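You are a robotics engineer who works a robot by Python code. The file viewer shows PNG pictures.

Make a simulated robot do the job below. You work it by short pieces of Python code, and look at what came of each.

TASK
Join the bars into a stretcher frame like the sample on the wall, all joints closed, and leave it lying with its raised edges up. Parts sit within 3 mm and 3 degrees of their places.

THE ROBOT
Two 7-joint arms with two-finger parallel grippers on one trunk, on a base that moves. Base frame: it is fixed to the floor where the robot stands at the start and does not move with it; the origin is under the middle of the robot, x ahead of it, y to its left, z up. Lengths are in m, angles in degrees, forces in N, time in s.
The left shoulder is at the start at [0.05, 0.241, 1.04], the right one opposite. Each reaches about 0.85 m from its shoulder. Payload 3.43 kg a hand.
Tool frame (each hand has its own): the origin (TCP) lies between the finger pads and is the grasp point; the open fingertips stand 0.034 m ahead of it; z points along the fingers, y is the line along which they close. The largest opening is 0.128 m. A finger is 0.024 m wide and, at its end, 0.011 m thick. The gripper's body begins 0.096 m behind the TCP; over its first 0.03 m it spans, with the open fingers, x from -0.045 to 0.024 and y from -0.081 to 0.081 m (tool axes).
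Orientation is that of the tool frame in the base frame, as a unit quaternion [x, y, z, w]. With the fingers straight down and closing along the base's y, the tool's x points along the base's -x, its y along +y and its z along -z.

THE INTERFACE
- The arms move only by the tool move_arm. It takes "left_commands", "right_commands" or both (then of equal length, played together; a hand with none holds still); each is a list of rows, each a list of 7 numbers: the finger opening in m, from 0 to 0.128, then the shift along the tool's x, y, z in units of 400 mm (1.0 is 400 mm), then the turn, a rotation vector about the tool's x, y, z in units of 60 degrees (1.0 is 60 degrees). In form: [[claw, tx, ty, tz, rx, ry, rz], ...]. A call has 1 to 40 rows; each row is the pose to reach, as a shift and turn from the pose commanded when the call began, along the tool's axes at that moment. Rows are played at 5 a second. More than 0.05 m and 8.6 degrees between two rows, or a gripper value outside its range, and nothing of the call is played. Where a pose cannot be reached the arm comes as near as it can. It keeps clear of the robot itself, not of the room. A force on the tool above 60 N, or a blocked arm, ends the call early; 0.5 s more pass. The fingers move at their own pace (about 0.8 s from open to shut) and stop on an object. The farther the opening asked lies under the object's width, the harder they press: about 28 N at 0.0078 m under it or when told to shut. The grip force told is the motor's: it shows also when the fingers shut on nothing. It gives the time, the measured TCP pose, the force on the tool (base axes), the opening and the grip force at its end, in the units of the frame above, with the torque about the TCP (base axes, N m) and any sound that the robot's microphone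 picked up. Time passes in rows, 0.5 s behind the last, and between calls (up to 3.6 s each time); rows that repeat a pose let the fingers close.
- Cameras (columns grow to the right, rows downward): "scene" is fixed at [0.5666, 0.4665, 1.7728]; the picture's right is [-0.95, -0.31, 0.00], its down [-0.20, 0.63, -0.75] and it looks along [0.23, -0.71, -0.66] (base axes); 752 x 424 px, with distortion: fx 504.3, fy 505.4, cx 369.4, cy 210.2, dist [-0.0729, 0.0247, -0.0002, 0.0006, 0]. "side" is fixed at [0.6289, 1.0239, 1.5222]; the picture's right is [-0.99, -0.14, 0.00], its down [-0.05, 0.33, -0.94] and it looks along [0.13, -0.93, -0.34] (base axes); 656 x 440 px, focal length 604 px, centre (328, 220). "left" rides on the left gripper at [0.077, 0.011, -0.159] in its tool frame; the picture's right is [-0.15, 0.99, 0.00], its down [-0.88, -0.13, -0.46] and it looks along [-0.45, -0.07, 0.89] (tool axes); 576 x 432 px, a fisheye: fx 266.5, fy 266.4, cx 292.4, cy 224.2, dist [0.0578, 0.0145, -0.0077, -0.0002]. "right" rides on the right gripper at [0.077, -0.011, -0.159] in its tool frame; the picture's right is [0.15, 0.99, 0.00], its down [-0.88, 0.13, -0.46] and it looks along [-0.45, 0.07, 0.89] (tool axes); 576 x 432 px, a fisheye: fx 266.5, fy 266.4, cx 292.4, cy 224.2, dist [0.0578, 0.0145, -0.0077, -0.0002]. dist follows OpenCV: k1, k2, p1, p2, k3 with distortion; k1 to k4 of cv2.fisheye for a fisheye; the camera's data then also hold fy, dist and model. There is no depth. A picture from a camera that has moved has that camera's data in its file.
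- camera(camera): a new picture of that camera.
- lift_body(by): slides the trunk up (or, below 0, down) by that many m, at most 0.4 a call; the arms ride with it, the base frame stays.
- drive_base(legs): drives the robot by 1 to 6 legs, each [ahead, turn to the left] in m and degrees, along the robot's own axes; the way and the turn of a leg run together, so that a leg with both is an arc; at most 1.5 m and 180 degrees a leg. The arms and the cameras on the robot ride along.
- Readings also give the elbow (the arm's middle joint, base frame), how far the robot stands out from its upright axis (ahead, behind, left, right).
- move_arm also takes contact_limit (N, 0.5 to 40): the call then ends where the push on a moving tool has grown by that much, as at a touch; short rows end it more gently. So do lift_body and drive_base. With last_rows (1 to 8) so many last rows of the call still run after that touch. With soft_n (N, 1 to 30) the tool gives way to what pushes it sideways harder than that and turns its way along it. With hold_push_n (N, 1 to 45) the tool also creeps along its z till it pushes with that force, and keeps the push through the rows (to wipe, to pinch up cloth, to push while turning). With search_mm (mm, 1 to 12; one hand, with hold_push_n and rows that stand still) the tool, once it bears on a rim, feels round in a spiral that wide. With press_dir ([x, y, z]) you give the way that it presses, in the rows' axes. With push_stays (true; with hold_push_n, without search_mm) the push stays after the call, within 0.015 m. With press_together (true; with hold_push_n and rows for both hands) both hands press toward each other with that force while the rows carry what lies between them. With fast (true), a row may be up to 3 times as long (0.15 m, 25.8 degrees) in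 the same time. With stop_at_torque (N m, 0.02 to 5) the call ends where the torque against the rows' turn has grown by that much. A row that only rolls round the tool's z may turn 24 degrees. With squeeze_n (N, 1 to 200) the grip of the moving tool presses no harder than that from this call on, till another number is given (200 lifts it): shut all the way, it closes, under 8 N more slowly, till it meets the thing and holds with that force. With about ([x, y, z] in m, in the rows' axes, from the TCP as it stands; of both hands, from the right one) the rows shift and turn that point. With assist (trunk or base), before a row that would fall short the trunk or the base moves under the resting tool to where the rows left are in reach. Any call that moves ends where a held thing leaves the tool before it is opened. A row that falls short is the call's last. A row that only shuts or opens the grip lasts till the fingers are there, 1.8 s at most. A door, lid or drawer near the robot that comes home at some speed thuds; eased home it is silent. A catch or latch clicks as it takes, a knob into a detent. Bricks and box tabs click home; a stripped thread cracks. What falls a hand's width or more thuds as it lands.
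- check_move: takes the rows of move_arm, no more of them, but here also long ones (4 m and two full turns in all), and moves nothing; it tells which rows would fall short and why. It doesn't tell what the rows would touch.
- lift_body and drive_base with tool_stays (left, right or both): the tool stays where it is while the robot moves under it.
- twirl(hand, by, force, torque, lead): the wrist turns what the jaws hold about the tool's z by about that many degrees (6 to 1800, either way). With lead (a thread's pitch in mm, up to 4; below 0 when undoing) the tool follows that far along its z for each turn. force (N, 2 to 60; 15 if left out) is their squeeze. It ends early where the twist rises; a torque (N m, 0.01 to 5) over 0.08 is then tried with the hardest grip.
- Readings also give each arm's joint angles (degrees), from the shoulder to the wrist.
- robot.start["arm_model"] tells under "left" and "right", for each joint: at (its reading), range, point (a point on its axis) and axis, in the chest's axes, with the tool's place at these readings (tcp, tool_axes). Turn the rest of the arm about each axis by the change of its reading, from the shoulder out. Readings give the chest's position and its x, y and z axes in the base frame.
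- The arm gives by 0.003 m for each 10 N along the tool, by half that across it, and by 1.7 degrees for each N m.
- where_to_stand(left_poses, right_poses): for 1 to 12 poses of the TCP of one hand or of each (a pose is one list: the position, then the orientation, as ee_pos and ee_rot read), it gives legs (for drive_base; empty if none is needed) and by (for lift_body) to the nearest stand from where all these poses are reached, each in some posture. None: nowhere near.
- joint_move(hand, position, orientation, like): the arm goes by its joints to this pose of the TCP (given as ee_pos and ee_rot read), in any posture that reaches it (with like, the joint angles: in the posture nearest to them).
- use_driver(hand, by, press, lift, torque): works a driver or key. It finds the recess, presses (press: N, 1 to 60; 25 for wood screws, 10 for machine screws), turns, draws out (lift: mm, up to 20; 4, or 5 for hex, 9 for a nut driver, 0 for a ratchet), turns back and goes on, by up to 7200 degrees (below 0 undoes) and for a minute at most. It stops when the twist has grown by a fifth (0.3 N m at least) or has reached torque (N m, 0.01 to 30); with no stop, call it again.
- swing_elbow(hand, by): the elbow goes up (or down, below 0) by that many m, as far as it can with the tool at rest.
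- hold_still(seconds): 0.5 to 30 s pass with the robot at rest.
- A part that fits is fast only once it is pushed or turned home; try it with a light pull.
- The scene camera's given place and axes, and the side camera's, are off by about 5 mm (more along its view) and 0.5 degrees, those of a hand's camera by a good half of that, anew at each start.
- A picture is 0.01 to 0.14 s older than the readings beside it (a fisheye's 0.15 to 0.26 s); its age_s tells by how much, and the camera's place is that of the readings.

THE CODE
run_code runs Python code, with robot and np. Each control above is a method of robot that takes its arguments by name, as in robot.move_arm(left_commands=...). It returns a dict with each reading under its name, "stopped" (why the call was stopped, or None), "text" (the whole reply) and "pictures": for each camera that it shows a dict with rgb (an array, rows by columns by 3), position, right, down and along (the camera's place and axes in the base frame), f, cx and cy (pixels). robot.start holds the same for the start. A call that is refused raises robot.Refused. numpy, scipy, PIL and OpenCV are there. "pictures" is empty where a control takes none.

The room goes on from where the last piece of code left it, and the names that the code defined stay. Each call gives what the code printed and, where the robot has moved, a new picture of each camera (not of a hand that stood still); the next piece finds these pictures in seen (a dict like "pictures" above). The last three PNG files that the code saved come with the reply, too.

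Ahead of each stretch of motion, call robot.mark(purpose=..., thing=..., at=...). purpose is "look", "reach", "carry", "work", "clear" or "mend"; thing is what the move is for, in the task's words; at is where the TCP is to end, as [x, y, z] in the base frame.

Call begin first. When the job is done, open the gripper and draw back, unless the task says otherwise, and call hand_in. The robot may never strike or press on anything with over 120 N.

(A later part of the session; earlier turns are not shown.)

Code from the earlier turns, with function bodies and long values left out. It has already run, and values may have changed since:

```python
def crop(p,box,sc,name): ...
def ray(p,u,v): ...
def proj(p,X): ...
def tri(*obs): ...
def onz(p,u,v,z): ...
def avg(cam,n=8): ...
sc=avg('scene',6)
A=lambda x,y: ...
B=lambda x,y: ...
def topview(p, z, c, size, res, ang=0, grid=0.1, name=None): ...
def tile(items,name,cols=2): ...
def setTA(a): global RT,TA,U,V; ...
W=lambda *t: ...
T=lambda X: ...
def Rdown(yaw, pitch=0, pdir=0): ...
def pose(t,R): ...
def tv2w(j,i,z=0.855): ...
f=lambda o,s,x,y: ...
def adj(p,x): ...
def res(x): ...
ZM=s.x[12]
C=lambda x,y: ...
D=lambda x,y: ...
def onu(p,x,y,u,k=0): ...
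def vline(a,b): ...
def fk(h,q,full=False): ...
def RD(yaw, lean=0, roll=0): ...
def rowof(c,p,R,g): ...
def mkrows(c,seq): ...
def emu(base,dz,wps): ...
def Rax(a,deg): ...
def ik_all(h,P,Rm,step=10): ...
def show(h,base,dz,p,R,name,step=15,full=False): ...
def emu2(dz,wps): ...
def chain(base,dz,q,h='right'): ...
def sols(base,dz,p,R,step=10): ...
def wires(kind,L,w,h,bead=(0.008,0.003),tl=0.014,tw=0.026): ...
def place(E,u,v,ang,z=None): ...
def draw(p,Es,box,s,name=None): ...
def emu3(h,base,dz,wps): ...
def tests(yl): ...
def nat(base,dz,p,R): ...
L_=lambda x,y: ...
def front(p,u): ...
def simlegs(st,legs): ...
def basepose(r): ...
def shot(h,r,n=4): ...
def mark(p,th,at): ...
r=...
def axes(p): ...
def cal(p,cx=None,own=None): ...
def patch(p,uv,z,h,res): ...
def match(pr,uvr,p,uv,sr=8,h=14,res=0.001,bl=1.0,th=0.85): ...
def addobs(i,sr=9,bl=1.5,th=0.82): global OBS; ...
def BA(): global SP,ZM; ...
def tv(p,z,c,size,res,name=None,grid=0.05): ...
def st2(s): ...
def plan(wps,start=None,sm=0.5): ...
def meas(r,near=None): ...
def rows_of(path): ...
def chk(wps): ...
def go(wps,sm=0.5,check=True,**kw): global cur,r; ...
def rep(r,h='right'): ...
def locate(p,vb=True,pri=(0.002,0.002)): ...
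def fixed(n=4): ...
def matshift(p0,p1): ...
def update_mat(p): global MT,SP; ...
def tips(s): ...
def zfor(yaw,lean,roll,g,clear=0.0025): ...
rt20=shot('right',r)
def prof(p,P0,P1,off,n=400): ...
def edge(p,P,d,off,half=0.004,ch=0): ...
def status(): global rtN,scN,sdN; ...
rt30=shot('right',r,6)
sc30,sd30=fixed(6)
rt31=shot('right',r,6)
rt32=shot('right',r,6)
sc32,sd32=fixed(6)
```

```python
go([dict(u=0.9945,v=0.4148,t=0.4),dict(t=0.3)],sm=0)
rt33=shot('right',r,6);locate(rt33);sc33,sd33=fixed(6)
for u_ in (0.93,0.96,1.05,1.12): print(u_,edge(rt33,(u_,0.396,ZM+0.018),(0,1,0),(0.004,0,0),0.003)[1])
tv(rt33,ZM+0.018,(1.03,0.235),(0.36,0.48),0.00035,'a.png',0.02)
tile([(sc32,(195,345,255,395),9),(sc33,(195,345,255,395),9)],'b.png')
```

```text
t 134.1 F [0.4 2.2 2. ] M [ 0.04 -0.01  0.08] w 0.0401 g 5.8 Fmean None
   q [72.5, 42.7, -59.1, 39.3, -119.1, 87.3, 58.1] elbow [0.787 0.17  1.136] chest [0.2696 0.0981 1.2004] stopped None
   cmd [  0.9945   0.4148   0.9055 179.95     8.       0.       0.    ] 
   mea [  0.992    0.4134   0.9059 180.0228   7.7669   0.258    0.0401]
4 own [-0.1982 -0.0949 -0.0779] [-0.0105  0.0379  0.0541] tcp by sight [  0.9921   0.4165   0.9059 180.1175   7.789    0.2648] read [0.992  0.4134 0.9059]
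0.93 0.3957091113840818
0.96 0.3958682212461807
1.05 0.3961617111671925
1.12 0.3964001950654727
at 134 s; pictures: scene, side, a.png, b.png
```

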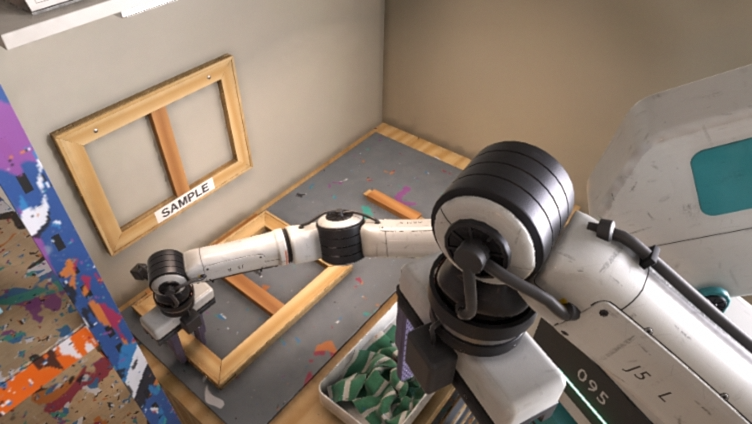

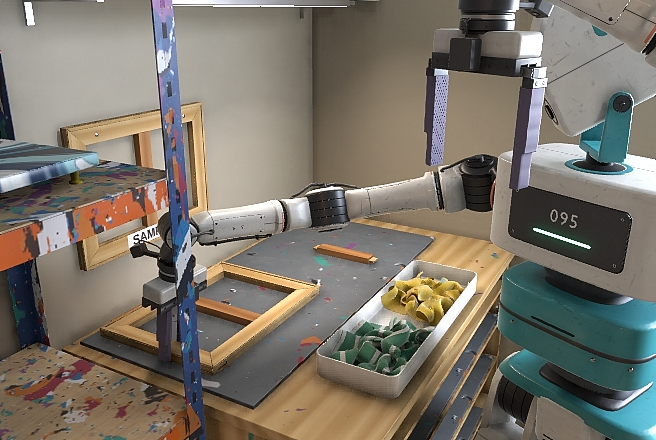

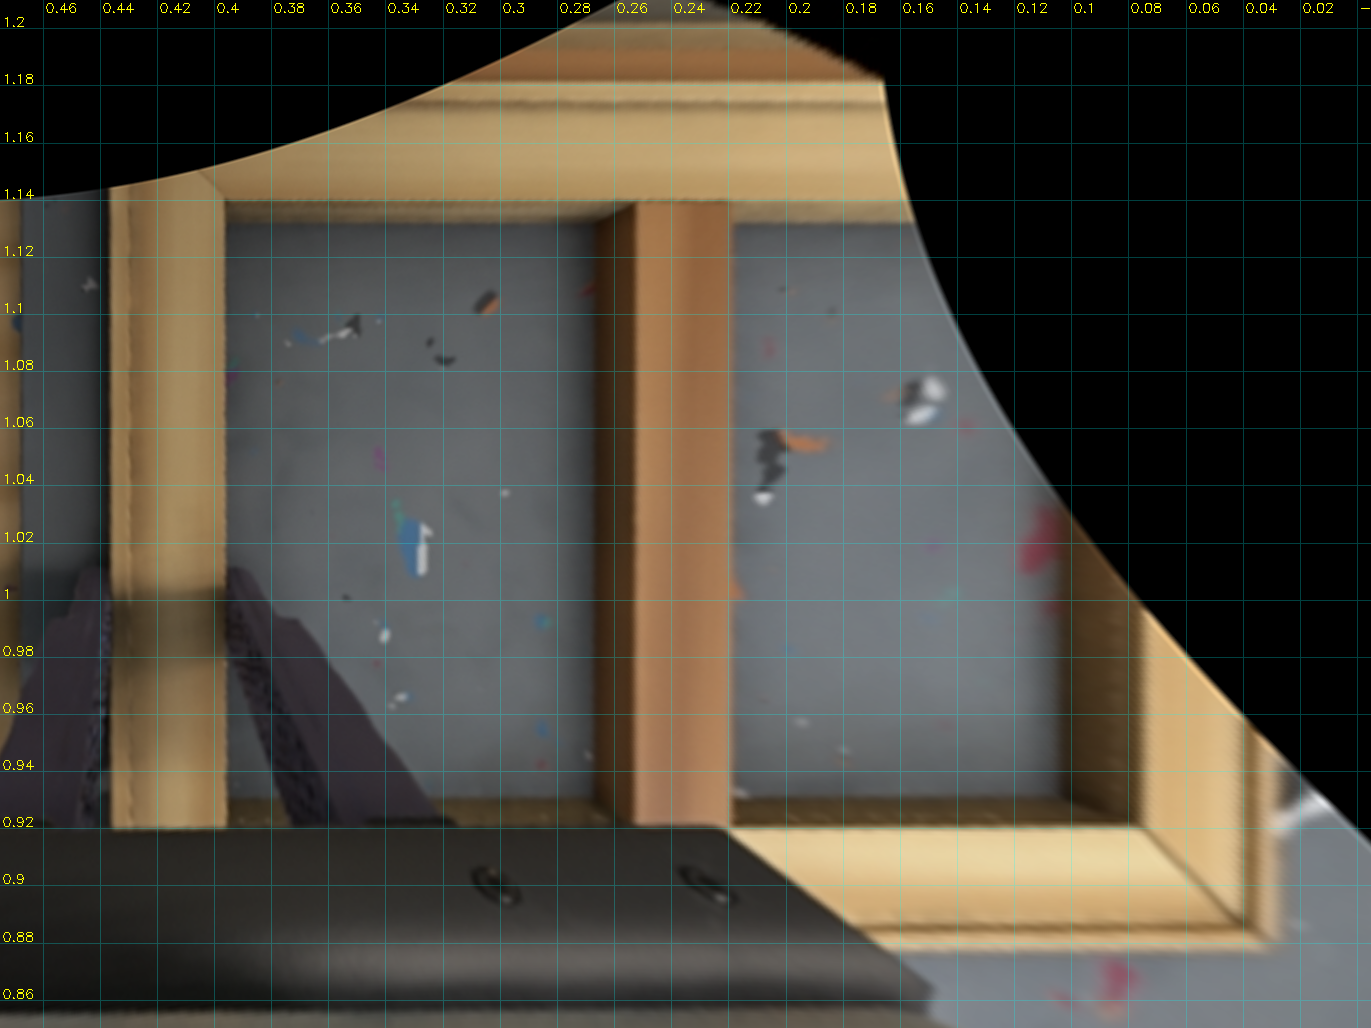

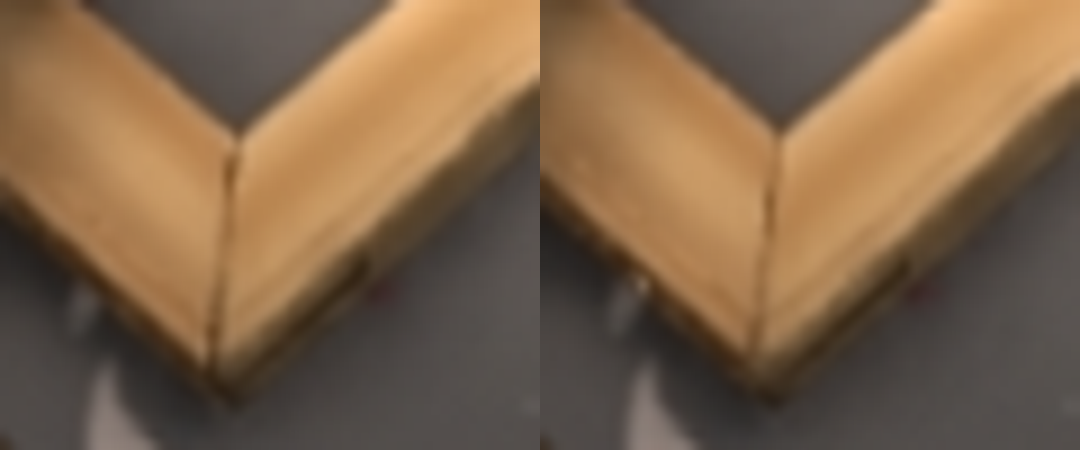

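```python
mark('clear','left short bar',(0.96,0.29,1.05))
go([dict(g=0.06,t=0.2)],sm=0,squeeze_n=200)
go([dict(u=0.99,z=0.96,sp=0.1),dict(u=0.96,v=0.29,z=1.05,lean=12,g=0.128,sp=0.15)])
rt34=shot('right',r,8);locate(rt34);sc34,sd34=fixed(6)
tv(rt34,ZM+0.018,(1.03,0.235),(0.38,0.48),0.0003,'a.png',0)
tv(sc34,ZM+0.018,(1.03,0.235),(0.38,0.48),0.0004,'b.png',0)
zt=ZM+0.018
print('left inner',[round(edge(rt34,(u_,0.396,zt),(0,1,0),(0.004,0,0),0.003)[1],4) for u_ in(0.94,1.03,1.12)])
print('right inner',[round(edge(rt34,(u_,0.075,zt),(0,1,0),(0.004,0,0),0.003)[1],4) for u_ in(0.94,1.03,1.12)])
print('back inner',[round(edge(rt34,(1.14,v_,zt),(1,0,0),(0,0.004,0),0.003)[0],4) for v_ in(0.1,0.2,0.28,0.37)])
print('front inner',[round(edge(rt34,(0.92,v_,zt),(1,0,0),(0,0.004,0),0.003)[0],4) for v_ in(0.1,0.2,0.28,0.37)])
update_mat(sc34)
for n,uv in(('spare brace',(1.015,-0.205)),('tray',(0.56,0.28))):
    m=match(cal(sc),uv,cal(sc34),uv,sr=10,h=25,th=0.7)
    if m is not None: print(n,(T(onz(cal(sc34),*m,ZM))[:2]-uv)*1000)
crop(sd34,(80,240,340,390),5,'c.png')
```

```text
t 135.1 F [0.5 0.3 0.1] M [ 0.   -0.01  0.01] w 0.0599 g 0.0 Fmean [0.02 1.09 1.12]
   q [72.4, 42.8, -59.1, 39.3, -119.1, 87.2, 58.0] elbow [0.787 0.17  1.136] chest [0.2698 0.098  1.2004] stopped None
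   cmd [  0.9945   0.4148   0.9055 179.95     8.       0.       0.06  ] 
   mea [  0.9939   0.415    0.9046 180.0228   7.7669   0.258    0.0599]
t 137.7 F [ 0.5 -0.9  0.9] M [0.02 0.02 0.01] w 0.1276 g 0.1 Fmean None
   q [73.0, 71.7, -52.8, 84.9, -109.6, 106.8, 71.8] elbow [0.817 0.023 1.18 ] chest [0.2697 0.098  1.2004] stopped None
   cmd [  0.96    0.29    1.05  179.95   12.      0.      0.128] 
   mea [  0.9585   0.2899   1.0497 179.7443  12.091    0.2636   0.1276]
14 own [-0.0049 -0.6011  0.388 ] [ 0.0093 -0.0189 -0.0268] tcp by sight [  0.9579   0.2907   1.0503 179.7715  12.0641   0.2661] read [0.9585 0.2899 1.0497]
left inner [np.float64(0.3955), np.float64(0.3959), np.float64(0.3961)]
right inner [np.float64(0.075), np.float64(0.0747), np.float64(0.0744)]
back inner [np.float64(1.1397), np.float64(1.1396), np.float64(1.14), np.float64(1.1401)]
front inner [np.float64(0.918), np.float64(0.9201), np.float64(0.9201), np.float64(0.9199)]
board shift mm [ 4.7819 -0.0092] turn -0.137 13
at 138 s; pictures: scene, right, side, a.png, b.png, c.png
```

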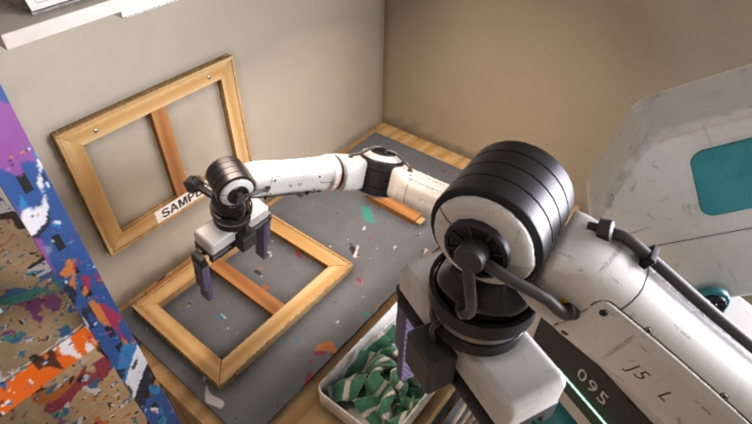

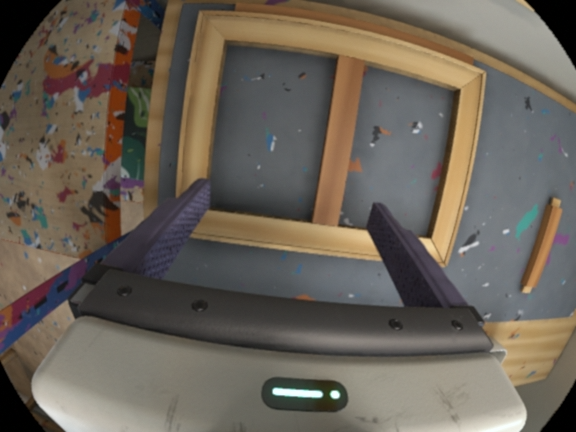

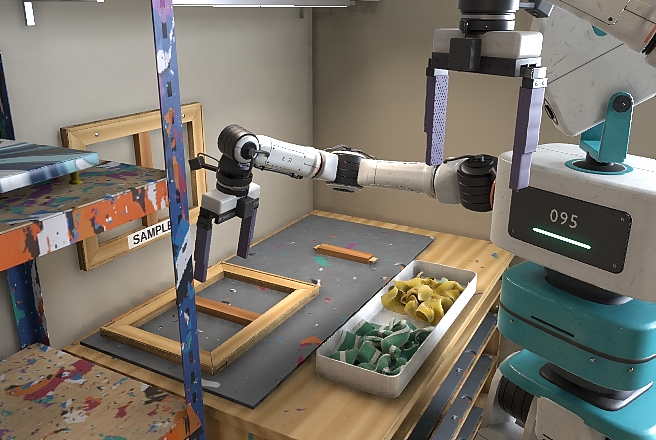

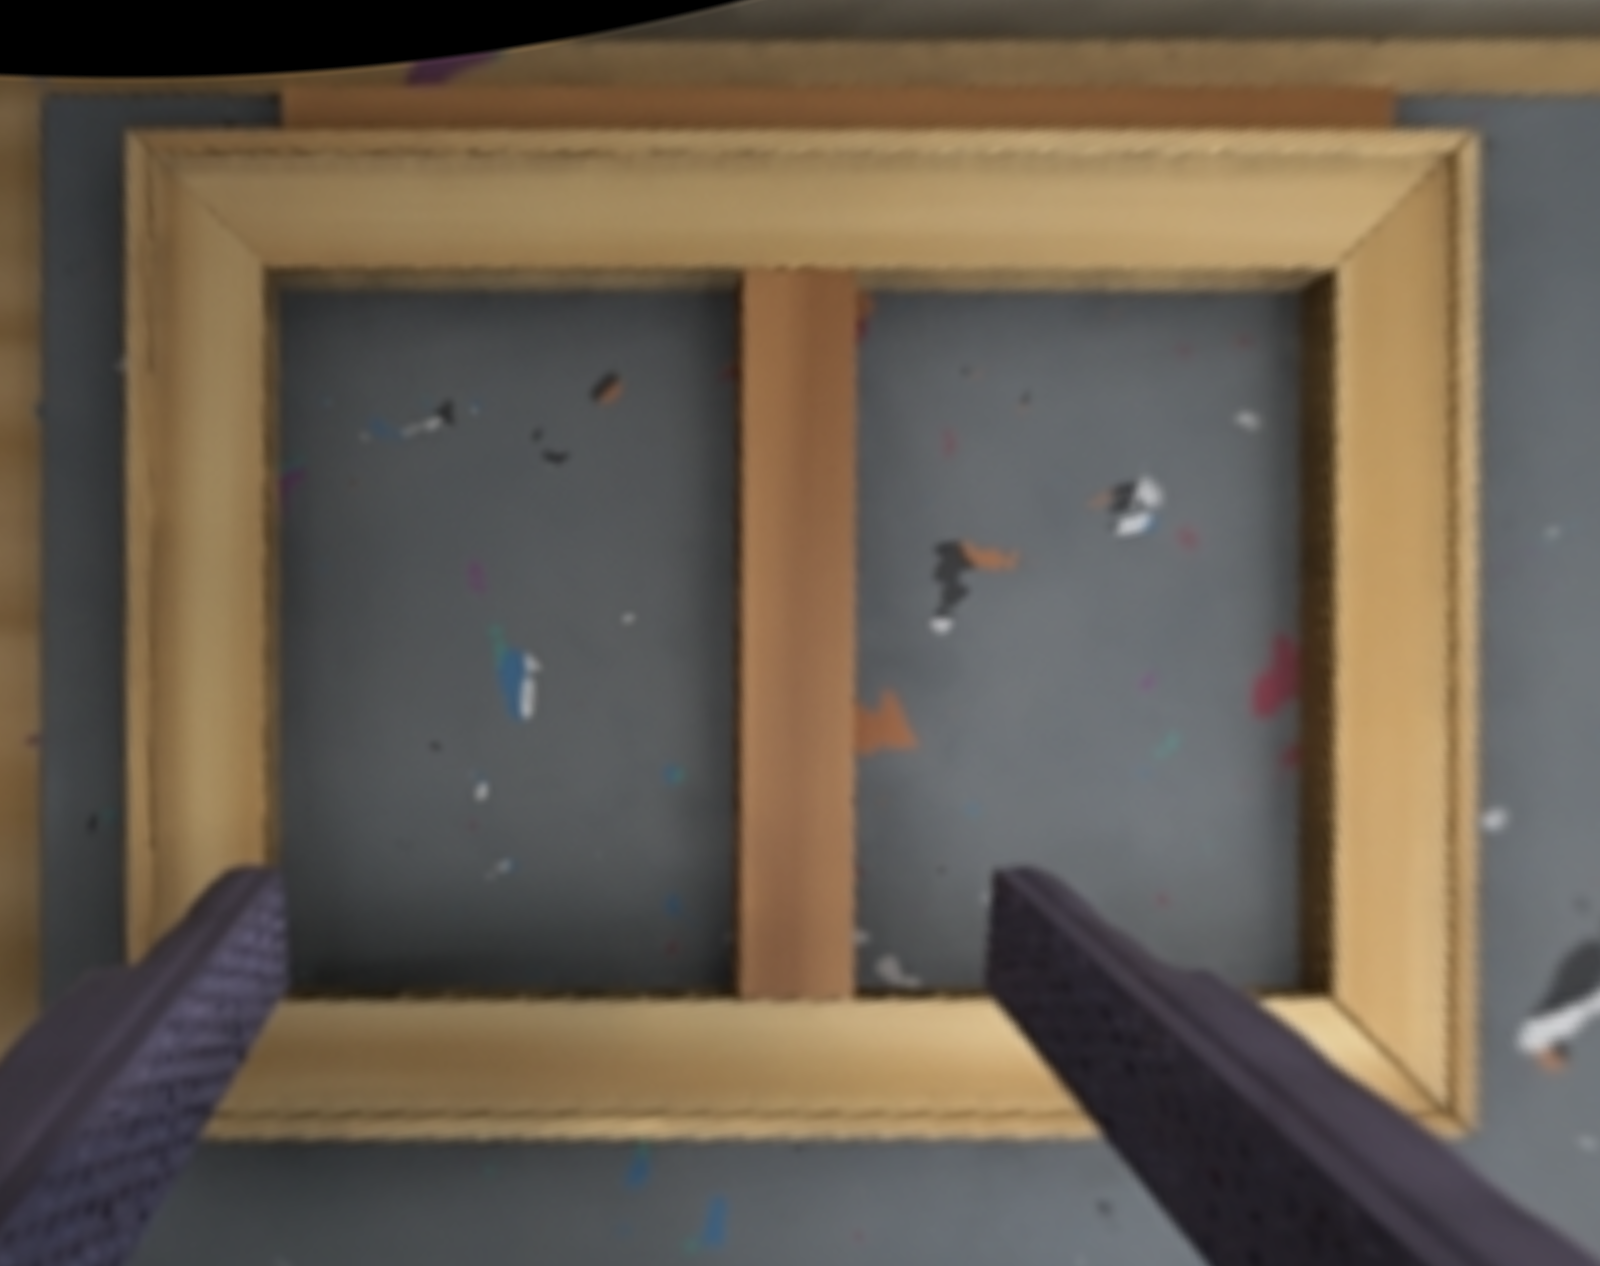

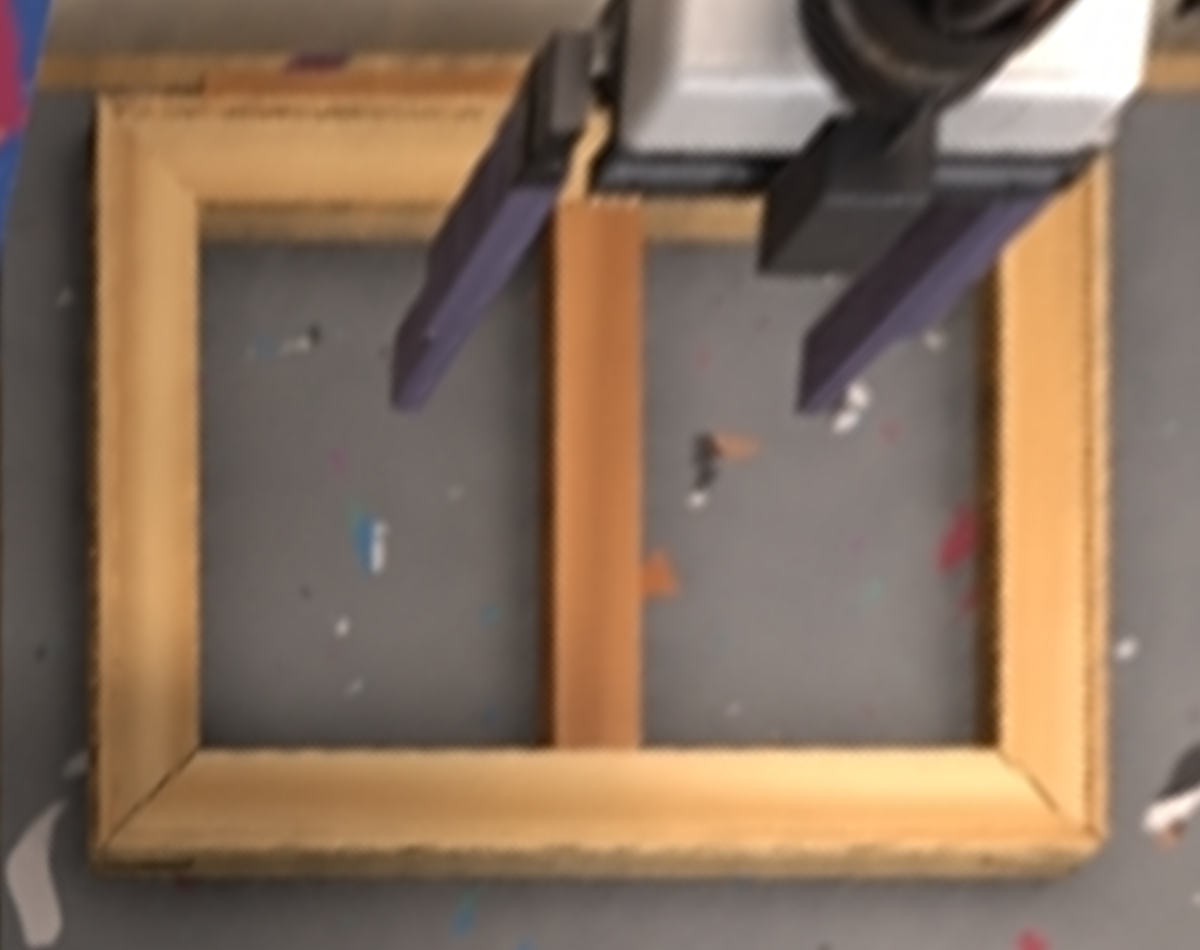

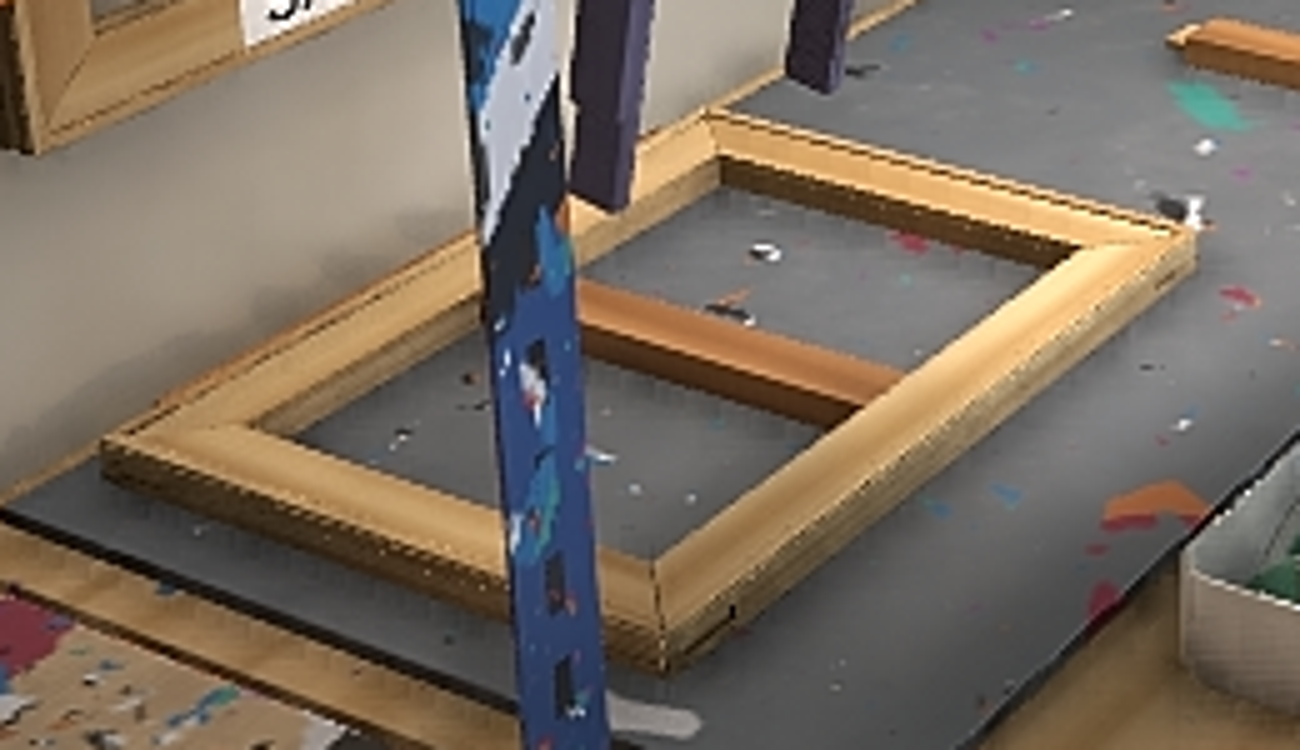

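Request:
hand_in()

```text
Handed in.
```

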